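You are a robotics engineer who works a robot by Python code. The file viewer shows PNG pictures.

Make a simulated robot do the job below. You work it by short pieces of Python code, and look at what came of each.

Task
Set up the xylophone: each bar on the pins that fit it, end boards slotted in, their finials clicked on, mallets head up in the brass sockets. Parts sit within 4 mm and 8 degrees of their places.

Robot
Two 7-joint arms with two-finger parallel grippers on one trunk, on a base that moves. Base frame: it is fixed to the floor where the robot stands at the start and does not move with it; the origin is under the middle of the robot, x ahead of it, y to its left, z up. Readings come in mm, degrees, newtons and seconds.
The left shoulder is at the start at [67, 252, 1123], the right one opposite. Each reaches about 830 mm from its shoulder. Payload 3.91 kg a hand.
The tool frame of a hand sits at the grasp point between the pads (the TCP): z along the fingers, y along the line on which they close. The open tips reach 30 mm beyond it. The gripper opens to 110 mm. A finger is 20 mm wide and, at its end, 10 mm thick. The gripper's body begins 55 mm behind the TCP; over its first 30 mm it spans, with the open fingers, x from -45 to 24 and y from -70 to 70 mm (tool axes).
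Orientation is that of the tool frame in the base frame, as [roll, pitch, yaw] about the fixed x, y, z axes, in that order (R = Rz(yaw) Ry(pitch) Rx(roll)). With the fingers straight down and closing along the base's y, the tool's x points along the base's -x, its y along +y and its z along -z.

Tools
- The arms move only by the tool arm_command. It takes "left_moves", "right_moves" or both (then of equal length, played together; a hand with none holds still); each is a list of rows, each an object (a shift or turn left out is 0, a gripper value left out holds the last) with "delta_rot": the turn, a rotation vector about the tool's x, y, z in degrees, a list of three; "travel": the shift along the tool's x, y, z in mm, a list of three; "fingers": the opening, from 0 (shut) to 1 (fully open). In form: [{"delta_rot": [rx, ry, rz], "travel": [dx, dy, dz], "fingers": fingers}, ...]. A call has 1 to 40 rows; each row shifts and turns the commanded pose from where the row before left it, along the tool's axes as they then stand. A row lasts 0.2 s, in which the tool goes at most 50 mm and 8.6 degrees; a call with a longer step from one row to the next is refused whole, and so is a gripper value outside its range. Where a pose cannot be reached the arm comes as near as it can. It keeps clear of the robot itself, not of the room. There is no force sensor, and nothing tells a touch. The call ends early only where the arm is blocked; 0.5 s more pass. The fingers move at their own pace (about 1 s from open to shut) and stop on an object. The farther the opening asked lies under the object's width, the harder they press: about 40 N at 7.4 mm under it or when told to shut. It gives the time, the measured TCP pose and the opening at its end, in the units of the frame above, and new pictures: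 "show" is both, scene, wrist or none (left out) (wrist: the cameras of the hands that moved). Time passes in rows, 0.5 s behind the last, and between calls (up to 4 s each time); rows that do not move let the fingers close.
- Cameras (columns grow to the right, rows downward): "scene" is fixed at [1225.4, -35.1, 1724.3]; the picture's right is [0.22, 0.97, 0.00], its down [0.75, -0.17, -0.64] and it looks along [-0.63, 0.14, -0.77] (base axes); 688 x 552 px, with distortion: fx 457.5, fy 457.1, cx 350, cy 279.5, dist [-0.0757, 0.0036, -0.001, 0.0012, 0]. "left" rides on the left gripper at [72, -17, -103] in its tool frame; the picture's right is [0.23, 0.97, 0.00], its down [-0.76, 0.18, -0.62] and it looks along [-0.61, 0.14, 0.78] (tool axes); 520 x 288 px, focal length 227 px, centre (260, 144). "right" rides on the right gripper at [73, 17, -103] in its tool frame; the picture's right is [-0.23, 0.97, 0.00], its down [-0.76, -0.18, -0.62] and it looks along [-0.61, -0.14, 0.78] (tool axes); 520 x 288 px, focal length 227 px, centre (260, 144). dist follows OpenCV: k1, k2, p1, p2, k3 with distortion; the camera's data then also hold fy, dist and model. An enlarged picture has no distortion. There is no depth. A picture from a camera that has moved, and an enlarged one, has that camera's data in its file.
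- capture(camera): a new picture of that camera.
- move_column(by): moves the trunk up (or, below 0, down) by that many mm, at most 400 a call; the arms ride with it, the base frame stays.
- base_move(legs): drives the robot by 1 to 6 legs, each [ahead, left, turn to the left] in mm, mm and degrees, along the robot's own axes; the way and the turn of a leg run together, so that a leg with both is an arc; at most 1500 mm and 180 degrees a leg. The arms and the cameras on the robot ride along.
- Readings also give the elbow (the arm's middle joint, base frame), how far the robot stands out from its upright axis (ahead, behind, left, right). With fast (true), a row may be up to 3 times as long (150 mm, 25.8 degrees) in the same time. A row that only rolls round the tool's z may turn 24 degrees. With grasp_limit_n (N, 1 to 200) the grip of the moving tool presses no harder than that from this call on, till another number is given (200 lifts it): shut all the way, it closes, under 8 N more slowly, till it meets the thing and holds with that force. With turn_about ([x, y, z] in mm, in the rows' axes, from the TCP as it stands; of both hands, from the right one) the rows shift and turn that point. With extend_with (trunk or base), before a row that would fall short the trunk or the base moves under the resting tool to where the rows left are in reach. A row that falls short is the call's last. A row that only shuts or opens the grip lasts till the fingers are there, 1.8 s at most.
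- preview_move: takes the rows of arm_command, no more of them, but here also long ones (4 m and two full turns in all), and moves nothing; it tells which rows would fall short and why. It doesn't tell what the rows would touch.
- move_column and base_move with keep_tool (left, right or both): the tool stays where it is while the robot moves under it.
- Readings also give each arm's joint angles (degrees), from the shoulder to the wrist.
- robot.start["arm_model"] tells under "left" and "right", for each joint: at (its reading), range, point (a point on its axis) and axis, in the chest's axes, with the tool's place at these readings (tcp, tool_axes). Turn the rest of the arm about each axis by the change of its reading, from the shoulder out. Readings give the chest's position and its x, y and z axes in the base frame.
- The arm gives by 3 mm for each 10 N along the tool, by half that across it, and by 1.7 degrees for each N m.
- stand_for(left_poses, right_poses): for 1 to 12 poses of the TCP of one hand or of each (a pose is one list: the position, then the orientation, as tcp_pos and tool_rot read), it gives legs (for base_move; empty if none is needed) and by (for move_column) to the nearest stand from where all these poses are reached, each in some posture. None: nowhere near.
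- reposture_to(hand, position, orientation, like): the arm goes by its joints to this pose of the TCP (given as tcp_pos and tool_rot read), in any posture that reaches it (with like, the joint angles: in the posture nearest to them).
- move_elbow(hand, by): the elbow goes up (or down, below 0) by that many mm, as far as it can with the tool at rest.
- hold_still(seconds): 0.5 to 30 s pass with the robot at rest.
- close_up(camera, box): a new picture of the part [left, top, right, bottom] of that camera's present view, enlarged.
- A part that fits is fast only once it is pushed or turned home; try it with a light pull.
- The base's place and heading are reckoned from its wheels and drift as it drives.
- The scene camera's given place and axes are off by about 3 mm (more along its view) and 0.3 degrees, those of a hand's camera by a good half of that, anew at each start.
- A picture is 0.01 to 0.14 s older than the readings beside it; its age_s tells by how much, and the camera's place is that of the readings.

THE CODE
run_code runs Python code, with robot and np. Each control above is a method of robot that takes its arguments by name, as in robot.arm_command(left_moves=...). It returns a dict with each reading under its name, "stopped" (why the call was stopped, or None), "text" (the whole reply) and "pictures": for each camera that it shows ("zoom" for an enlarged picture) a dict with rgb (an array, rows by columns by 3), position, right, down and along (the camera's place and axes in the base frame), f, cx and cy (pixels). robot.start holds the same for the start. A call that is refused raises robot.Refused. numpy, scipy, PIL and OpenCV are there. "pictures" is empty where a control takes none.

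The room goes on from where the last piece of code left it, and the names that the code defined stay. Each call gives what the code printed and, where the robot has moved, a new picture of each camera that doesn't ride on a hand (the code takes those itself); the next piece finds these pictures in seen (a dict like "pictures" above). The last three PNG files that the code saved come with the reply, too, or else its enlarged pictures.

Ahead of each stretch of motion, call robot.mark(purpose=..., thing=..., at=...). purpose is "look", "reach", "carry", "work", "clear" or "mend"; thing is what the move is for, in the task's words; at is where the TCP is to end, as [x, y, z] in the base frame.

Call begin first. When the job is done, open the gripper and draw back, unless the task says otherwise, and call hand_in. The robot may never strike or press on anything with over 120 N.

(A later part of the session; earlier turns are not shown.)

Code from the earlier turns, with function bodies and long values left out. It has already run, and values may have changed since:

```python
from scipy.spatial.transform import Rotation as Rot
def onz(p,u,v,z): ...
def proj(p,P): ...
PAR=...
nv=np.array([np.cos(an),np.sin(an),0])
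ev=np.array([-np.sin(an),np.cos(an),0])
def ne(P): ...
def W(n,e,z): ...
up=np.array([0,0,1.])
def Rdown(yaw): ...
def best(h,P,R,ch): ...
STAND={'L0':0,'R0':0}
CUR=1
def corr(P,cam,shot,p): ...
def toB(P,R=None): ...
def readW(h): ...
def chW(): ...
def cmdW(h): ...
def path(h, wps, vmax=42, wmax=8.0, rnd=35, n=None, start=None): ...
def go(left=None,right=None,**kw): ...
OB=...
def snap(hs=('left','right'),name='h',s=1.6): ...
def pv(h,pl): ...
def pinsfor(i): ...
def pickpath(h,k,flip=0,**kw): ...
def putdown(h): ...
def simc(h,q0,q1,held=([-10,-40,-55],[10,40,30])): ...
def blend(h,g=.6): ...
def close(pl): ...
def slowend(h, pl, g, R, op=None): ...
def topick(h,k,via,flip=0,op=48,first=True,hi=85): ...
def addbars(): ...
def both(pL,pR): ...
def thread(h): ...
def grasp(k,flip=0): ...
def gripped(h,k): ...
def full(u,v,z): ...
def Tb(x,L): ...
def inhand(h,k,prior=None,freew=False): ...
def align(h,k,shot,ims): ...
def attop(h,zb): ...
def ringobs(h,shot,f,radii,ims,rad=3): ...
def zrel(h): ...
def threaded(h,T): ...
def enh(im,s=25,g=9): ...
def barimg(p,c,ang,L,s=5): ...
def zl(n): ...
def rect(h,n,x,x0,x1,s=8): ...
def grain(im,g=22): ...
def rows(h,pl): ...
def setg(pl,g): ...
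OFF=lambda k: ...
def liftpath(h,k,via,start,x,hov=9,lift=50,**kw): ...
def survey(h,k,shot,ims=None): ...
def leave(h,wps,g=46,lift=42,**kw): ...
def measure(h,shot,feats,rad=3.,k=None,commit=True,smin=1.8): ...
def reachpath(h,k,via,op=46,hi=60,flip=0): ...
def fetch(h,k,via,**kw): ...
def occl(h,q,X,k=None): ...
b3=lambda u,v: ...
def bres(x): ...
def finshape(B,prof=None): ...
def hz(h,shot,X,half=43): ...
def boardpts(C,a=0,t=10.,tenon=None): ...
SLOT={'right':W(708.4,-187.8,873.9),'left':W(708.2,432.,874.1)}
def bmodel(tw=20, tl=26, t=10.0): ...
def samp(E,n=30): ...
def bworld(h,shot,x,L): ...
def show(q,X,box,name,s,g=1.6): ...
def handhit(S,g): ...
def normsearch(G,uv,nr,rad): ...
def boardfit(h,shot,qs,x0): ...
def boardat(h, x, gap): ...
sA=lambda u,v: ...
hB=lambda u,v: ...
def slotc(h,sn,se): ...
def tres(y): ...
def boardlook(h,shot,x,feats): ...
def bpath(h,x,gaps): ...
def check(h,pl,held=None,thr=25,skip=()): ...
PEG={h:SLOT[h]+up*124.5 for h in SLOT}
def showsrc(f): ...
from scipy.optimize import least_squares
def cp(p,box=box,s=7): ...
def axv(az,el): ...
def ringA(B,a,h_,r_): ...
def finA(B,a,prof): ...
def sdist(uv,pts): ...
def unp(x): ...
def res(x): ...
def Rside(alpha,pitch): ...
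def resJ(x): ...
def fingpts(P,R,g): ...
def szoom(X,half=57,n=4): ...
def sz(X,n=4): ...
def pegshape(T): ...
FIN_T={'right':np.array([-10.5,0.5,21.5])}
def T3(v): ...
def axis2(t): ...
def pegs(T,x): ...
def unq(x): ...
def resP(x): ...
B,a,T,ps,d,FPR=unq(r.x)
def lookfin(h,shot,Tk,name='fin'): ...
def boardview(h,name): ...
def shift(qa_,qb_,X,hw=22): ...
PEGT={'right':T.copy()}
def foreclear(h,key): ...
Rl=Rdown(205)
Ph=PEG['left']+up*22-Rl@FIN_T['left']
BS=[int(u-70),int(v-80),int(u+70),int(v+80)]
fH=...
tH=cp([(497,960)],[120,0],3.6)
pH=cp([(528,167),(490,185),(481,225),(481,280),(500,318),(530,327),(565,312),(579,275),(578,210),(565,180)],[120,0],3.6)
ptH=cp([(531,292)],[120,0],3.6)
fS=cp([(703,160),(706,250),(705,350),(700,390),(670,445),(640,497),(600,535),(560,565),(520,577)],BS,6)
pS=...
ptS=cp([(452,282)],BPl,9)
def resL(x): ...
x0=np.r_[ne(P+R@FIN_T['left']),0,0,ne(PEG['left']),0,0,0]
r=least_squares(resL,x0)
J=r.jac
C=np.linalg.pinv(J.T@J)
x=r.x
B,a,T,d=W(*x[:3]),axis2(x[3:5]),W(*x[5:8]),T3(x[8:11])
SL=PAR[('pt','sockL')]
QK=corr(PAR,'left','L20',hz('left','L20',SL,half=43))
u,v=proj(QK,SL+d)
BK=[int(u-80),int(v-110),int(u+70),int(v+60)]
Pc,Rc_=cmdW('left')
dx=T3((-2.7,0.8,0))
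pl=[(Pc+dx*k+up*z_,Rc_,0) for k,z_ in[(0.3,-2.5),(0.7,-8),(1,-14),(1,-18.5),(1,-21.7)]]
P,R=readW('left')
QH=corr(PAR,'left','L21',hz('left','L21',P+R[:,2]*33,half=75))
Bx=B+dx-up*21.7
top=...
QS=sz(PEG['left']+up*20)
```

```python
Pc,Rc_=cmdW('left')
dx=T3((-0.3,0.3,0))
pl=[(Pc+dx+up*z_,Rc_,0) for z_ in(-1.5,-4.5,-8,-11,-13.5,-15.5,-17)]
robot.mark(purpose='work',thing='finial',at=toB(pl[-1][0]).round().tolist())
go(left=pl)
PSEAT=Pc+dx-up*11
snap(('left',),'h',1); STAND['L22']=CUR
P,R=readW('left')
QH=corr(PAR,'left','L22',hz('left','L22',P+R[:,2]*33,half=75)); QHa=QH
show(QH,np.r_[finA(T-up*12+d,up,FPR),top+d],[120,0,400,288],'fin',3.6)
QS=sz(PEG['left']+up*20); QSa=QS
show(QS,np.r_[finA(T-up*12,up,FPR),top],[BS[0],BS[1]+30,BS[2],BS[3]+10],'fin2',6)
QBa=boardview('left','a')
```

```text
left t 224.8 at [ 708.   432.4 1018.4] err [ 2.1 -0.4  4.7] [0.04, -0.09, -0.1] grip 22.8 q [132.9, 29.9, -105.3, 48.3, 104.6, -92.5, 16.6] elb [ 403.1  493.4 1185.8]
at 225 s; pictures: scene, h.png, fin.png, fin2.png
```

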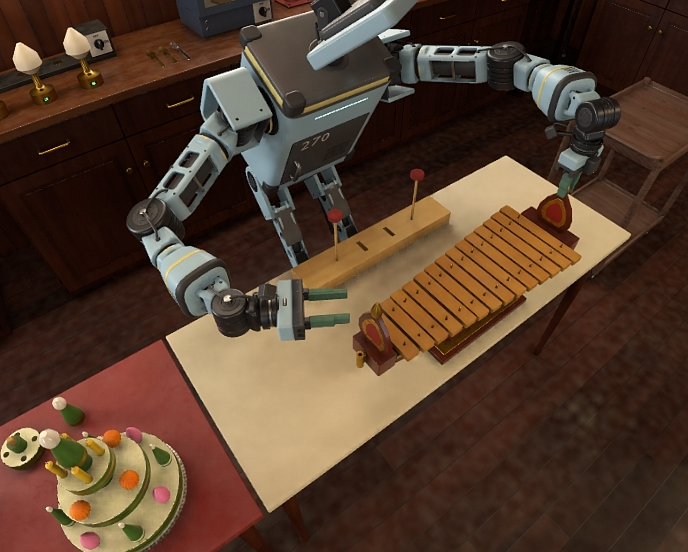

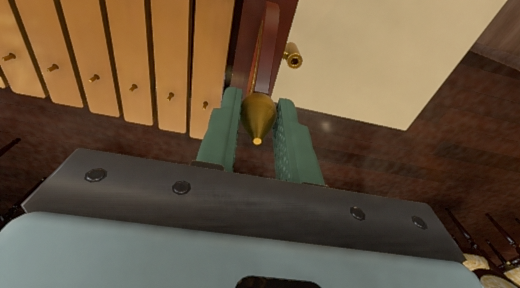

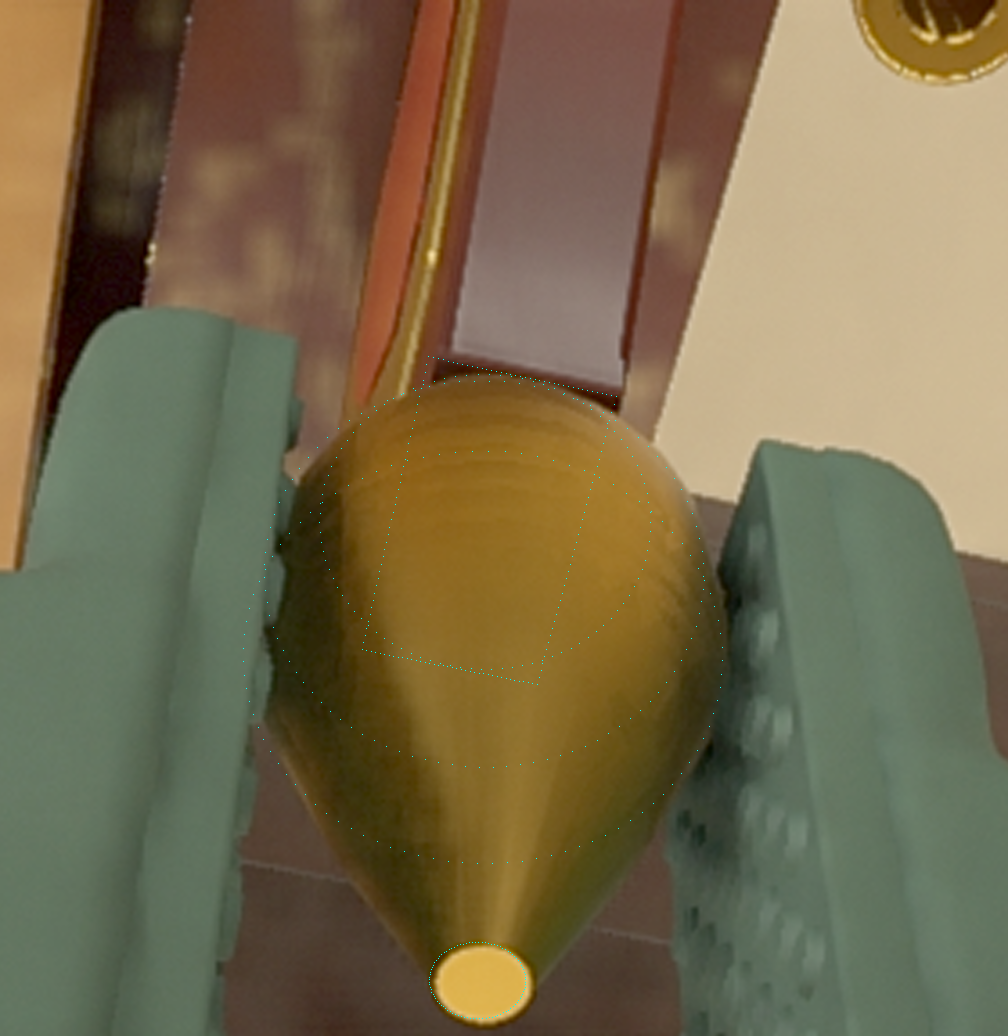

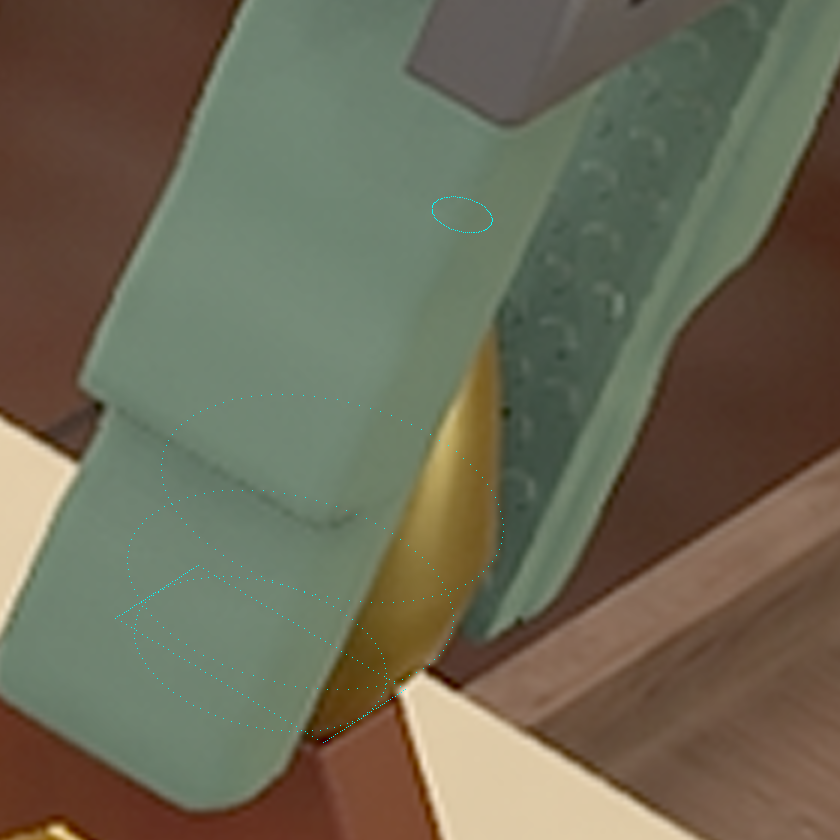

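```python
Pc,Rc_=cmdW('left')
pl=[(PSEAT+up*z_,Rc_,0) for z_ in(-3.5,-0.5,1.5,2.5)]
robot.mark(purpose='work',thing='finial',at=toB(pl[-1][0]).round().tolist())
go(left=pl)
snap(('left',),'h',1); STAND['L23']=CUR
P,R=readW('left')
QH=corr(PAR,'left','L23',hz('left','L23',P+R[:,2]*33,half=75))
show(QH,np.r_[finA(T-up*12+d,up,FPR),top+d],[120,0,400,288],'fin',3.6)
QS=sz(PEG['left']+up*20)
show(QS,np.r_[finA(T-up*12,up,FPR),top],[BS[0],BS[1]+30,BS[2],BS[3]+10],'fin2',6)
QBb=boardview('left','b')
print('board',shift(QBa,QBb,SLOT['left']+up*35+nv*25-ev*5),shift(QBa,QBb,SLOT['left']+up*45-nv*25-ev*5))
print('finial',shift(QSa,QS,T+nv*8,14))
```

```text
left t 225.9 at [ 708.6  431.5 1020.6] err [ 2.7 -1.3 -1.6] [0.05, 0.13, -0.2] grip 22.8 q [133.8, 29.7, -107.1, 48.3, 106.1, -92.3, 16.5] elb [ 404.9  489.6 1190.6]
board [ 1.7 -4.4  2.6  1. ] [ 2.1 -4.7  2.9  1. ]
finial [ 2.1 -4.7  2.6  1. ]
at 226 s; pictures: scene, h.png, fin.png, fin2.png
```

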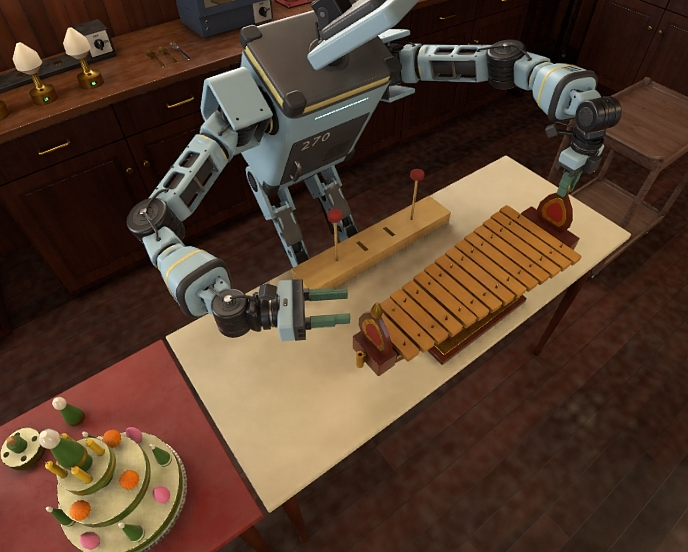

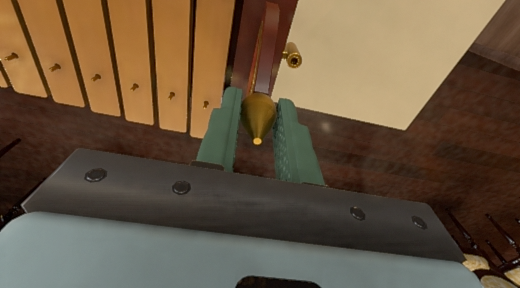

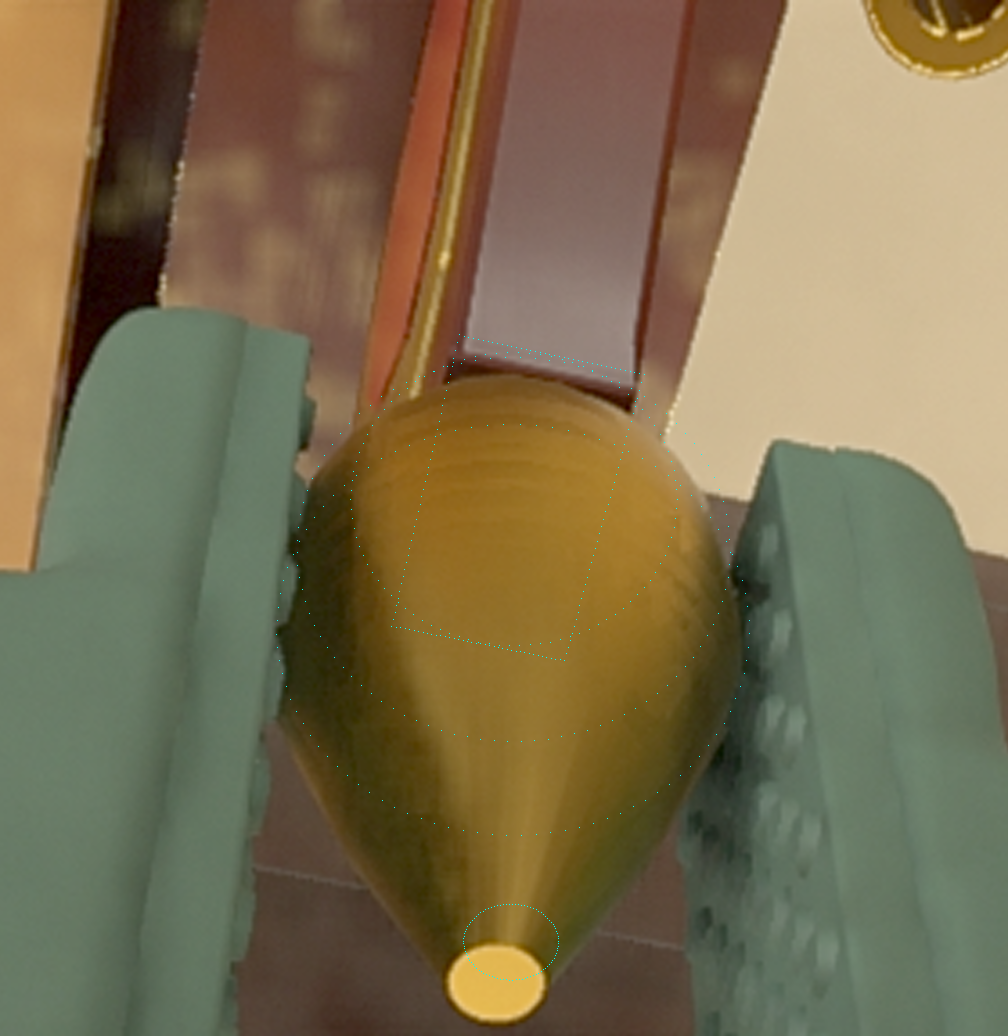

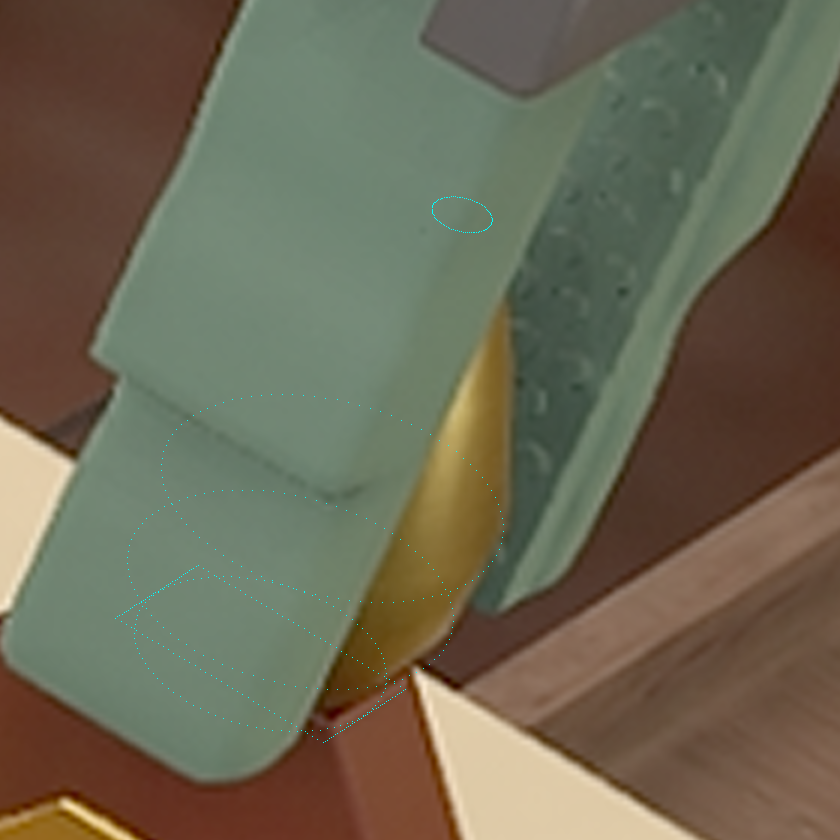

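```python
ims=[]
for k,hk in(('malR','holeR'),('malL','holeL')):
    M=PAR[('pt',k)]; Hh=PAR[('pt',hk)]
    q=sz(M-up*60); u,v=proj(q,M); u2,v2=proj(q,Hh)
    b=[int(min(u,u2)-70),max(0,int(v-60)),int(max(u,u2)+70),min(548,int(v2+30))]
    globals()['QM'+k[-1]]=q; globals()['BM'+k[-1]]=b; print(k,b,ne(M),ne(Hh))
    show(q,np.r_[ringA(M,up,0,19),ringA(M,up,-12,19),ringA(Hh,up,0,3.5)][::2],b,k,3.2)
```

```text
malR [271, 109, 425, 478] [386.8 -56.9 951.6] [387.7 -55.2 778.5]
malL [251, 112, 426, 477] [389.5 223.7 950.9] [389.6 225.2 778.7]
at 226 s; pictures: malR.png, malL.png
```

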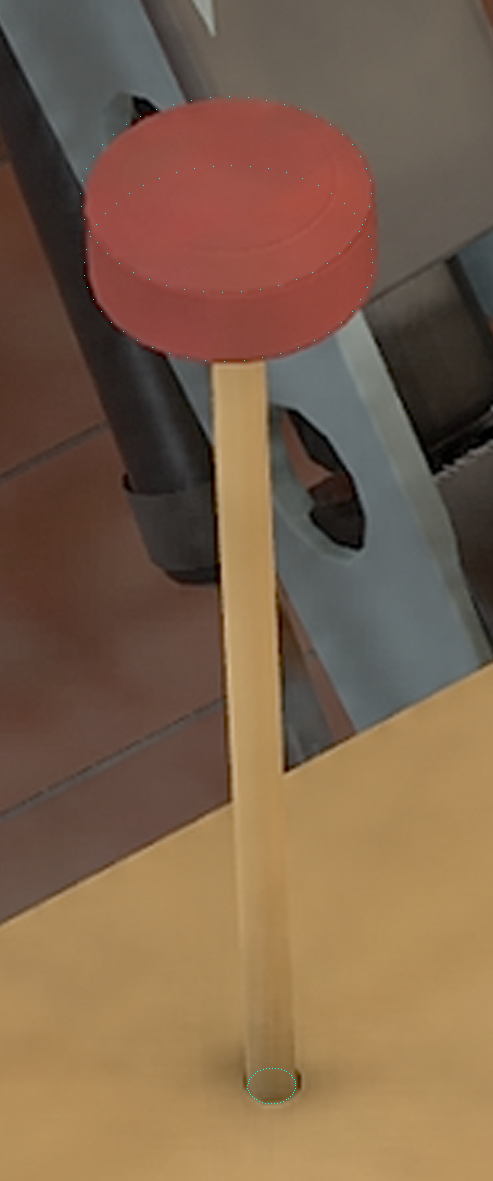

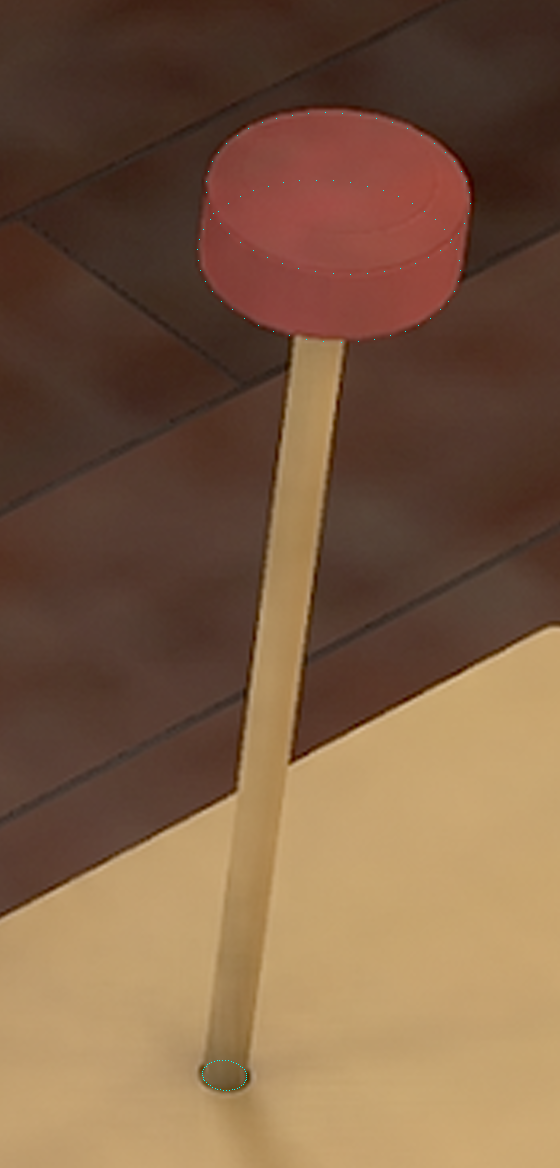

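```python
OB.pop('fin2',None)
OB['finR']=finA(PEGT['right']-up*12,up,FPR)[::8]; OB['finL']=finA(PEGT['left']-up*12,up,FPR)[::8]
MAL={'right':PAR[('pt','malR')].copy(),'left':PAR[('pt','malL')].copy()}
SK={'right':PAR[('pt','sockR')].copy(),'left':PAR[('pt','sockL')].copy()}
YP={'right':150,'left':185}; YS={'right':145,'left':130}
hv={h:MAL[h]+up*52 for h in MAL}
pR=path('right',[(W(560,-230,1070),Rside(80,40),56),(W(420,-85,1050),Rside(120,85),56),(hv['right'],YP['right'],56)],vmax=38,wmax=7.5,rnd=60)
check('right',pR); print(pv('right',pR))
Pc,Rc_=cmdW('left')
pL=path('left',[(Pc+up*60,205,56),(W(450,255,1060),188,56),(hv['left'],YP['left'],56)],vmax=38,rnd=40)
pL=setg(pL,56)
check('left',pL); print(pv('left',pL))
for h in MAL:
    for P_,y in((MAL[h]+up*5,YP[h]),(MAL[h]+up*60,YP[h]),(SK[h]+up*225,YS[h]),(SK[h]+up*165,YS[h])):
        b=best(h,P_,Rdown(y),chW()); print(h,ne(P_).round(),y,b[0].round(),b[1].round(),ne(b[2]).round())
```

```text
right 19 rows; margin 9 q [141.8  43.9 -98.8 135.4 -72.6  83.6 -35.5] elbow [ 355.5 -362.7 1219. ] close: {('malR', 'fing'): (22, 17)}
every row is in reach
left 15 rows; margin 12 q [141.8  37.5 -98.9 132.5 107.6 -81.8  72.1] elbow [ 372.   529.7 1227.5] close: {('ebL', 'fing'): (24, 0), ('finL', 'fing'): (15, 0), ('malL', 'fing'): (23, 14)}
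every row is in reach
right [387. -57. 957.] 150 7.0 [ 161.   34. -129.  137.  -72.   58.  -39.] [ 340. -320. 1301.]
right [ 387.  -57. 1012.] 150 9.0 [ 160.   40. -117.  135.  -65.   71.  -41.] [ 327. -346. 1291.]
right [ 709. -227. 1099.] 145 19.0 [ 145.   23. -124.   39.  -58.   95. -109.] [ 405. -260. 1245.]
right [ 709. -227. 1039.] 145 25.0 [ 139.   28. -117.   48.  -65.   90. -104.] [ 406. -285. 1216.]
left [390. 224. 956.] 185 10.0 [ 108.   36.  -73.  134.   91. -103.   77.] [ 394.  524. 1075.]
left [ 390.  224. 1011.] 185 12.0 [ 121.   37.  -76.  132.  102. -100.   77.] [ 395.  526. 1139.]
left [ 708.  471. 1099.] 130 12.0 [ 144.   -1.  131.   32. -137.  -94.  -98.] [ 420.  369. 1248.]
left [ 708.  471. 1039.] 130 23.0 [ 139.   29. -119.   43.  115.  -91.  -66.] [ 401.  491. 1211.]
at 226 s; pictures: scene
```

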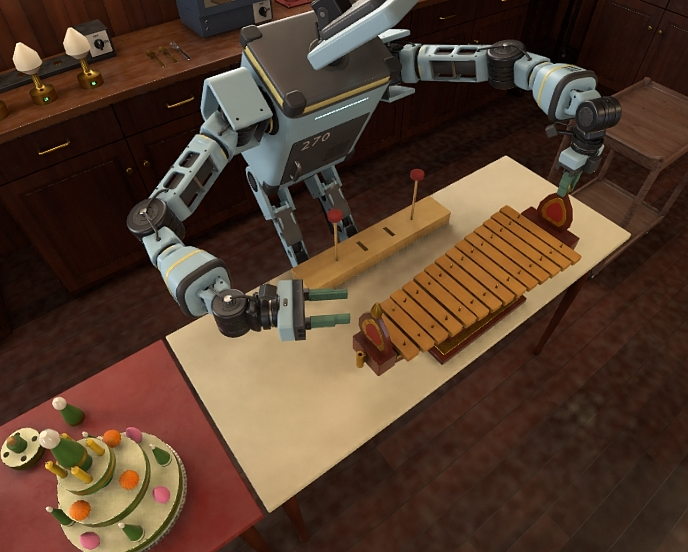

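```python
Pc,Rc_=cmdW('left')
pl=[(PSEAT+up*z_,Rc_,0) for z_ in(0.5,-1.5,-2.5)]
robot.mark(purpose='work',thing='end board and finial',at=toB(pl[-1][0]).round().tolist())
go(left=pl)
Pc,Rc_=cmdW('left')
pl=[(Pc,Rc_,56)]+[(Pc+up*z_,Rc_,56) for z_ in(6,20,38,54)]
robot.mark(purpose='clear',thing='finial',at=toB(pl[-1][0]).round().tolist())
go(left=pl)
QBc=boardview('left','c')
print('board',shift(QBa,QBc,SLOT['left']+up*35+nv*25-ev*5),shift(QBa,QBc,SLOT['left']+up*45-nv*25-ev*5))
QS=sz(PEG['left']+up*20)
show(QS,np.r_[finA(T-up*12,up,FPR),top],[BS[0],BS[1]+30,BS[2],BS[3]+10],'fin2',6)
pL0=path('left',[(W(450,255,1062),188,56),(hv['left'],YP['left'],56)],vmax=38,rnd=40)
wR=[(W(560,-230,1070),Rside(80,40),56),(W(420,-85,1050),Rside(120,85),56),(hv['right'],YP['right'],56)]
pR=path('right',wR,vmax=38,wmax=7.5,rnd=60)
pL=path('left',[(W(450,255,1062),188,56),(hv['left'],YP['left'],56)],vmax=38,rnd=40,n=len(pR))
check('left',pL); check('right',pR); print(len(pL),len(pR))
```

```text
left t 226.6 at [ 708.1  432.1 1017.3] err [ 2.2 -0.7  0.1] [0.0, 0.0, -0.1] grip 22.8 q [133.5, 29.8, -107.0, 48.5, 105.9, -92.0, 16.6] elb [ 406.3  492.8 1186.9]
left t 228.5 at [ 708.5  431.8 1069.6] err [ 2.6 -1.  -1.6] [-0.09, -0.04, -0.1] grip 55.8 q [136.8, 27.3, -104.8, 42.8, 105.6, -97.9, 14.1] elb [ 408.2  477.  1209.5]
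board [ 0. -0.  0.  1.] [ 0.1  0.1 -0.   1. ]
left 19 rows; margin 12 q [136.3  37.9 -93.2 132.5 105.8 -86.4  73.4] elbow [ 378.9  531.8 1204.3] close: {('finL', 'fing'): (23, 1), ('malL', 'fing'): (23, 18)}
right 19 rows; margin 9 q [141.8  43.8 -98.8 135.4 -72.6  83.6 -35.5] elbow [ 355.4 -362.7 1218.9] close: {('malR', 'fing'): (22, 17)}
19 19
at 229 s; pictures: scene, fin2.png
```

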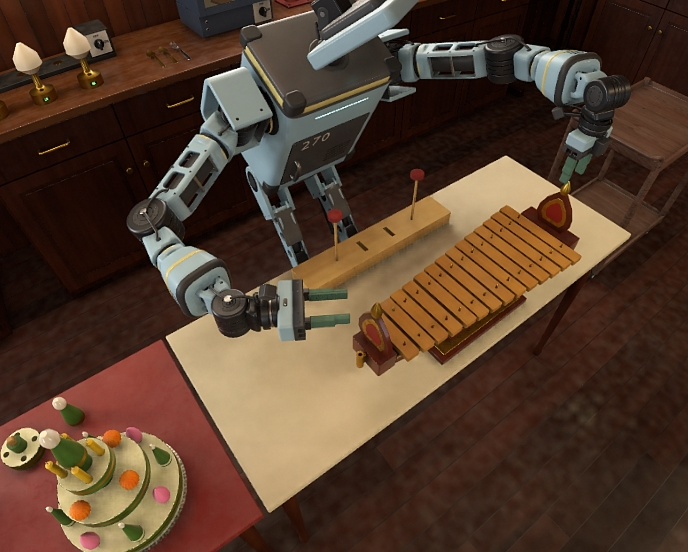

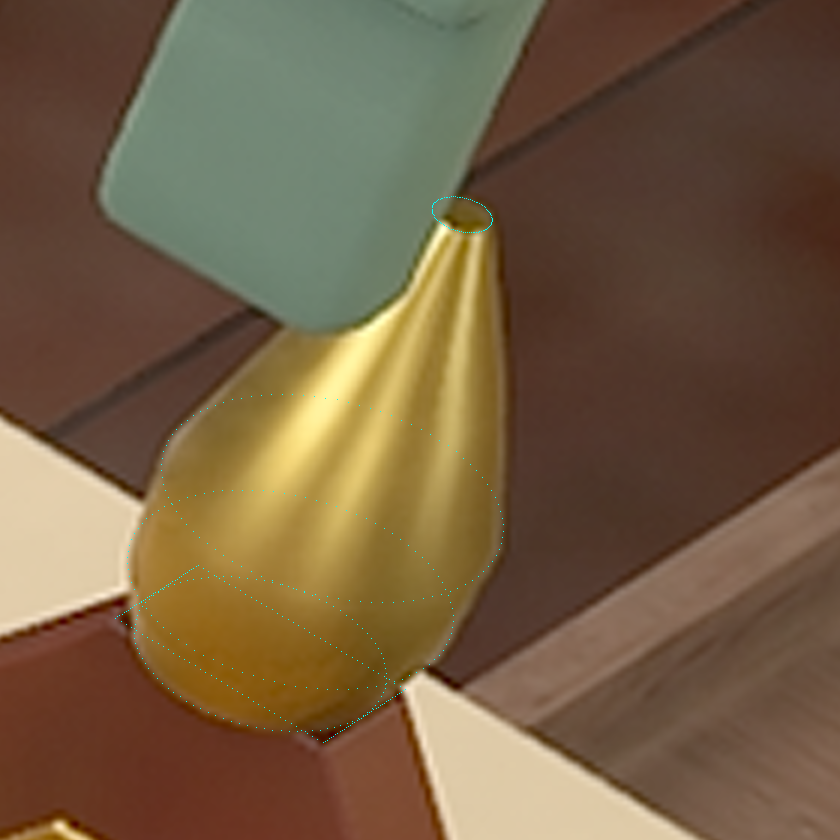

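```python
blend('left',0.9)
pL=path('left',[(W(680,415,1078),203,56),(W(450,255,1062),188,56),(hv['left'],YP['left'],56)],vmax=38,rnd=40,n=len(pR))
robot.mark(purpose='reach',thing='mallets',at=toB(hv['right']).round().tolist())
both(pL,pR)
snap(('left','right'),'h',1.6); STAND['L24']=CUR; STAND['R33']=CUR
def headshape(M,a=up): return np.r_[ringA(M,a,4,14),ringA(M,a,0,19),ringA(M,a,-12,19)]
QM={}
for h,s_ in(('left','L24'),('right','R33')):
    P,R=readW(h)
    QM[h]=corr(PAR,h,s_,hz(h,s_,MAL[h],half=85))
    show(QM[h],np.r_[headshape(MAL[h]),fingpts(P,R,56)],[60,0,460,288],'m'+h[0],2.5)
```

```text
every row is in reach
Traceback (most recent call last):
  File "code141", line 5, in <module>
    both(pL,pR)
    ~~~~^^^^^^^
  File "code54", line 3, in both
    r=go(left=pL,right=pR);s=[l for l in r['text'].split('\n') if 'reach' in l];assert not s,s;return r
  File "code21", line 32, in go
    r=upd(robot.arm_command(**{h+'_moves':rows(h,p) for h,p in pl.items()},**kw))
          ~~~~~~~~~~~~~~~~~^^^^^^^^^^^^^^^^^^^^^^^^^^^^^^^^^^^^^^^^^^^^^^^^^^^^^
Refused: row 19 steps farther than a row can; nothing moved
at 229 s; pictures: scene
```

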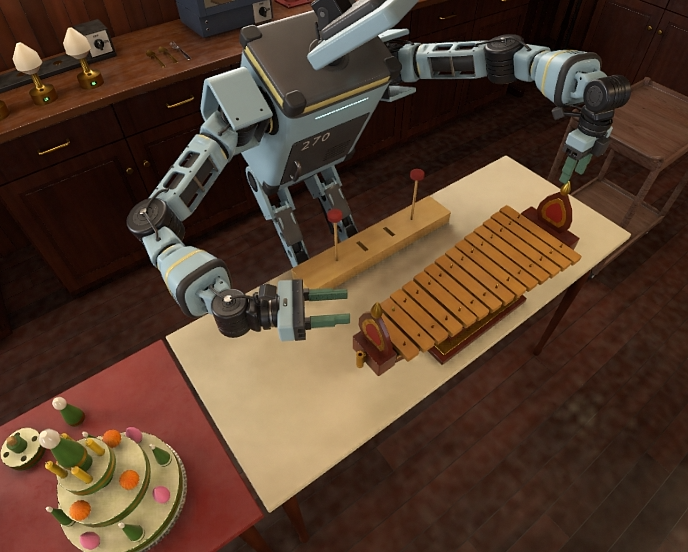

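```python
from scipy.spatial.transform import Slerp
def evenrot(h,pl,R1,lead=0.0,end=1.0):
    R0=cmdW(h)[1]; S=Slerp([0,1],Rot.from_matrix([R0,R1])); n=len(pl); out=[]
    w=np.ones(n); w[0]=.35; w[1]=.75; w[-1]=.25; w[-2]=.5; w[-3]=.8; t=np.cumsum(w)/w.sum()
    return [(p,S(min(1,tt)).as_matrix(),g) for (p,_,g),tt in zip(pl,t)]
pR=path('right',wR,vmax=38,wmax=7.5,rnd=60)
pR=evenrot('right',pR,Rdown(YP['right']))
rw=rows('right',pR); print(max(np.linalg.norm(a['delta_rot']) for a in rw),max(np.linalg.norm(a['travel']) for a in rw))
rw=rows('left',pL); print(max(np.linalg.norm(a['delta_rot']) for a in rw),max(np.linalg.norm(a['travel']) for a in rw))
check('right',pR); check('left',pL)
for p_,R_,g_ in pR: print(ne(p_).round(0),np.degrees(np.arcsin(-R_[2,2])).round(0))
```

```text
6.4368007853280655 28.27955224185843
1.380451451518669 25.46517732119688
right 19 rows; margin 9 q [141.8  43.8 -98.8 135.4 -72.6  83.6 -35.5] elbow [ 355.4 -362.7 1218.9] close: {('malR', 'fing'): (23, 18)}
left 19 rows; margin 12 q [136.3  37.9 -93.2 132.5 105.8 -86.4  73.4] elbow [ 378.9  531.8 1204.3] close: {('finL', 'fing'): (25, 1), ('malL', 'fing'): (23, 18)}
[ 660. -259. 1025.] 3.0
[ 652. -256. 1029.] 6.0
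[ 639. -253. 1035.] 11.0
[ 622. -248. 1042.] 16.0
[ 605. -243. 1050.] 21.0
[ 588. -238. 1057.] 26.0
[ 571. -231. 1064.] 32.0
[ 554. -220. 1067.] 37.0
[ 536. -206. 1067.] 43.0
[ 519. -188. 1064.] 48.0
[ 502. -170. 1062.] 53.0
[ 484. -152. 1059.] 59.0
[ 467. -134. 1057.] 65.0
[ 450. -116. 1054.] 70.0
[ 432.  -98. 1049.] 76.0
[ 414.  -81. 1036.] 81.0
[ 399.  -67. 1020.] 86.0
[ 390.  -60. 1008.] 89.0
[ 387.  -57. 1004.] 90.0
at 229 s; pictures: none, as the robot has not moved
```

```python
robot.mark(purpose='reach',thing='mallets',at=toB(hv['right']).round().tolist())
both(pL,pR)
snap(('left','right'),'h',1.6); STAND['L24']=CUR; STAND['R33']=CUR
def headshape(M,a=up): return np.r_[ringA(M,a,4,14),ringA(M,a,0,19),ringA(M,a,-12,19)]
QM={}
for h,s_ in(('left','L24'),('right','R33')):
    P,R=readW(h)
    QM[h]=corr(PAR,h,s_,hz(h,s_,MAL[h],half=85))
    show(QM[h],np.r_[headshape(MAL[h]),fingpts(P,R,56)],[60,0,460,288],'m'+h[0],2.5)
```

```text
every row is in reach
left t 232.8 at [ 387.2  221.6 1002.6] err [-2.3 -2.1 -0.3] [0.17, 0.32, 0.2] grip 55.8 q [145.3, 36.6, -103.0, 132.5, 108.9, -78.7, 71.4] elb [ 365.1  524.7 1244.6]
right t 232.8 at [ 385.   -59.  1002.2] err [-1.8 -2.1 -1.4] [-0.01, -0.22, -0.1] grip 55.4 q [119.9, 43.6, -76.3, 135.9, -78.5, 99.4, -31.4] elb [ 374.8 -361.2 1134.9]
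at 233 s; pictures: scene, h.png, ml.png, mr.png
```

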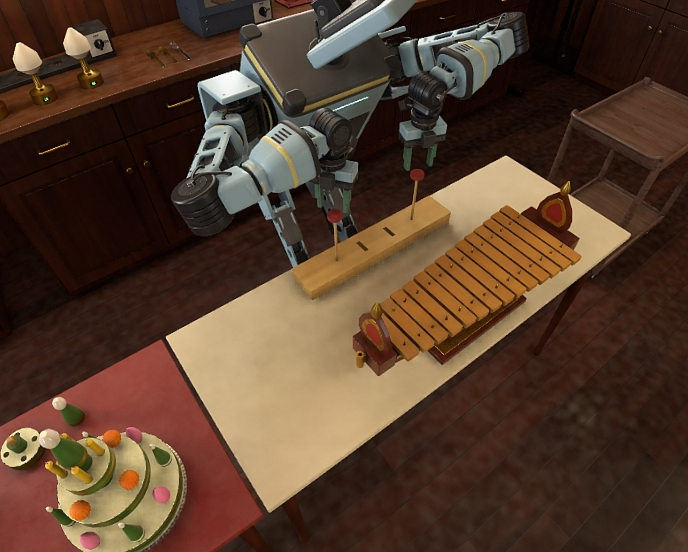

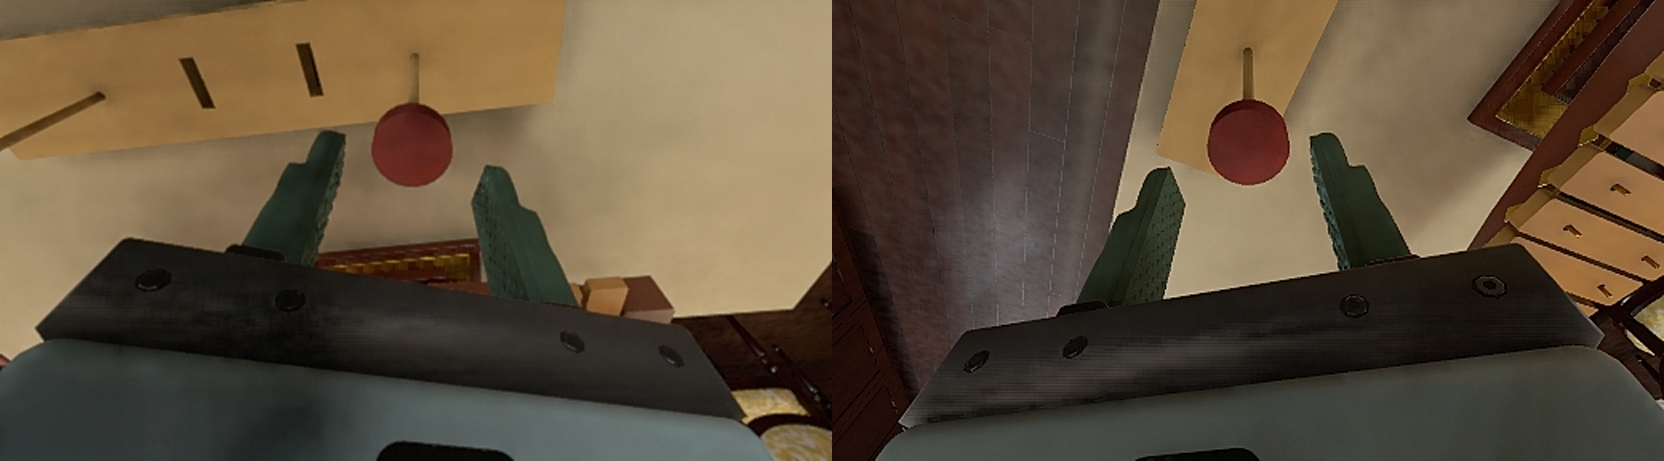

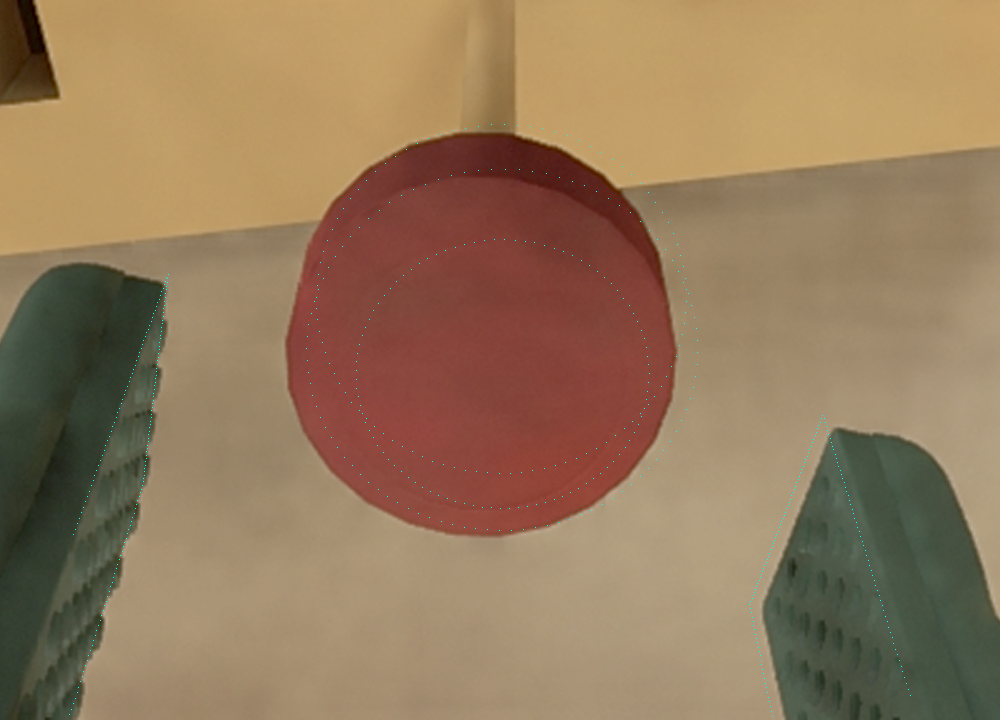

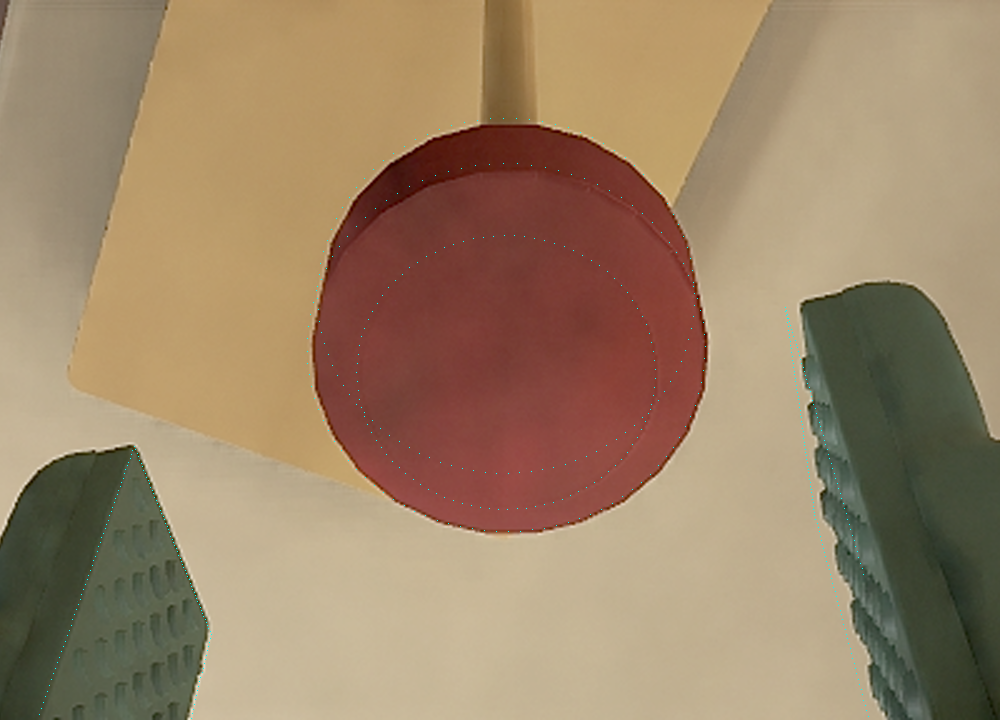

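```python
obs={'left':((482,356),(502,349)),'right':((510,352),(508,347))}
pls={}
for h in('left','right'):
    a_,o_=cp(obs[h],[60,0],2.5)
    dM=onz(QM[h],*a_,MAL[h][2])-onz(QM[h],*o_,MAL[h][2])
    P,R=readW(h); Pc,Rc_=cmdW(h)
    tgt=MAL[h]+dM+up*2.5
    D=tgt-P; print(h,ne(dM).round(1),ne(D).round(1))
    hz_=D.copy(); hz_[2]=0
    pls[h]=[(Pc+hz_*k+up*D[2]*f,Rc_,56) for k,f in[(.4,.08),(.85,.28),(1,.55),(1,.8),(1,.95),(1,1)]]
robot.mark(purpose='reach',thing='mallets',at=toB(MAL['right']+up*2.5).round().tolist())
both(pls['left'],pls['right'])
snap(('left','right'),'h',1.6); STAND['L25']=CUR; STAND['R34']=CUR
for h,s_ in(('left','L25'),('right','R34')):
    P,R=readW(h)
    QM[h]=corr(PAR,h,s_,hz(h,s_,P+R[:,2]*15,half=110))
    show(QM[h],np.r_[headshape(P-up*2.5),fingpts(P,R,56)],[60,0,460,288],'m'+h[0],2.5)
```

```text
left [ 0.5 -2.   0. ] [  2.8   0.1 -49.2]
right [ 0.4 -0.4  0. ] [  2.1   1.7 -48.1]
every row is in reach
left t 234.4 at [390.6 222.8 954.6] err [-1.8 -1.   1. ] [0.17, 0.32, 0.2] grip 55.8 q [139.6, 35.8, -107.3, 133.5, 100.2, -75.4, 73.7] elb [ 380.7  522.9 1219.2]
right t 234.4 at [388.5 -56.5 953.4] err [-0.3 -1.3 -2.1] [0.04, -0.14, -0.2] grip 55.4 q [113.8, 44.1, -80.5, 137.0, -87.5, 96.7, -31.9] elb [ 374.1 -362.7 1105.9]
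at 234 s; pictures: scene, h.png, ml.png, mr.png
```

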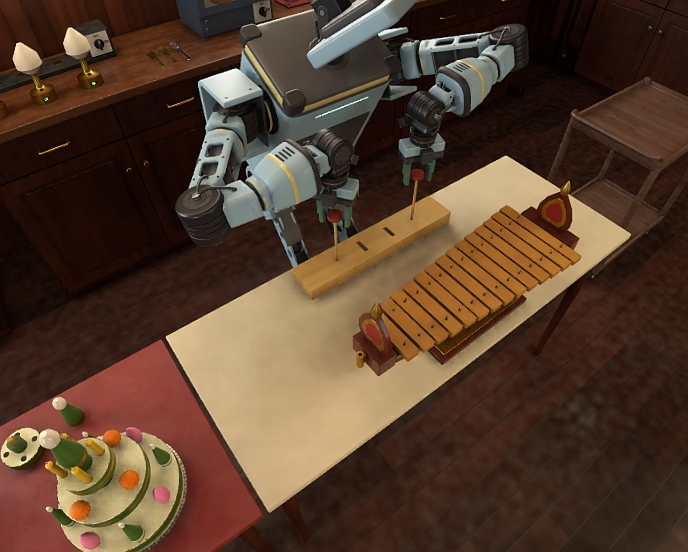

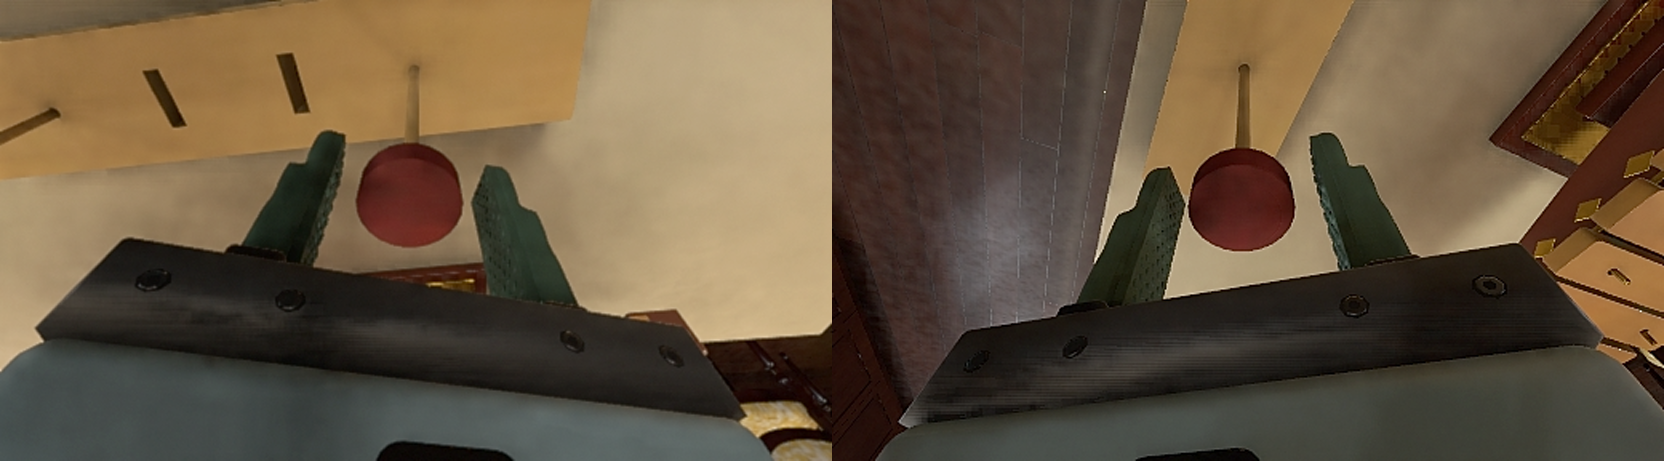

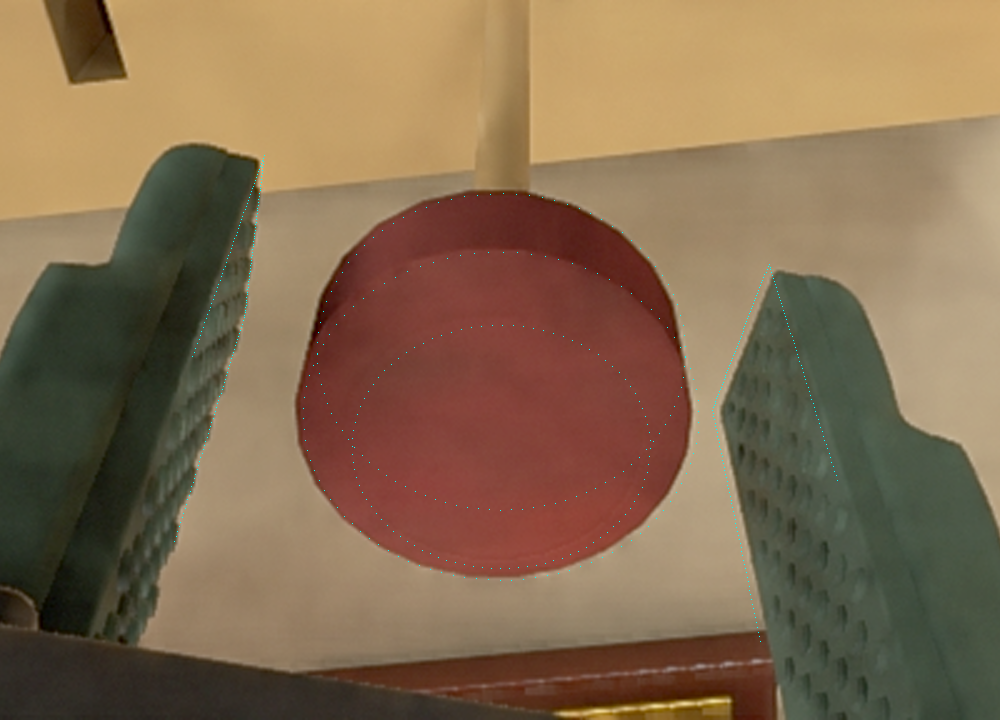

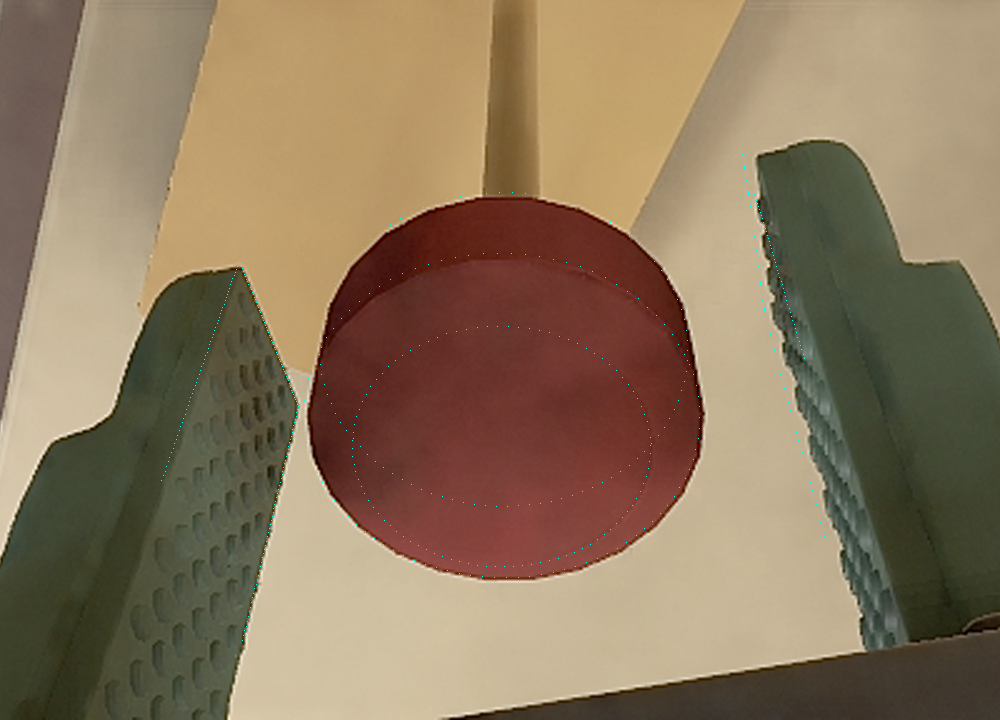

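```python
pls={}
for h in('left','right'):
    Pc,Rc_=cmdW(h)
    pls[h]=[(Pc,Rc_,0),(Pc,Rc_,0)]+[(Pc+up*d_,Rc_,0) for d_ in (1.5,5,11,20,30,41,50,54)]
robot.mark(purpose='carry',thing='mallets',at=toB(pls['right'][-1][0]).round().tolist())
go(left=pls['left'],right=pls['right'],grasp_limit_n=28)
snap(('left','right'),'h',1.6); STAND['L26']=CUR; STAND['R35']=CUR
ims=[]
for h,k in(('left','L'),('right','R')):
    M=MAL[h]+up*54; q=sz(M-up*100); globals()['QM'+k]=q
    u,v=proj(q,M); u2,v2=proj(q,PAR[('pt','hole'+k)])
    b=[int(min(u,u2)-70),max(0,int(v-50)),int(max(u,u2)+70),min(548,int(v2+20))]; globals()['BM'+k]=b; print(b)
    show(q,np.r_[headshape(M)[::3],[M-up*z_ for z_ in range(180,221,10)]],b,'mal'+k,2.6)
```

```text
left t 237.7 at [ 392.4  222.3 1007.4] err [ 0.  -1.5 -0.2] [0.17, 0.32, 0.2] grip 36.3 q [145.1, 36.8, -102.2, 131.5, 109.5, -79.7, 70.6] elb [ 368.2  529.4 1241.5]
right t 237.7 at [ 387.5  -56.4 1009.4] err [-1.4 -1.2 -0.1] [0.12, -0.19, 0.4] grip 36.6 q [120.6, 43.2, -76.0, 135.1, -77.6, 99.7, -32.0] elb [ 376.3 -362.4 1140.3]
[250, 46, 439, 491]
[273, 42, 431, 492]
at 238 s; pictures: scene, h.png, malL.png, malR.png
```

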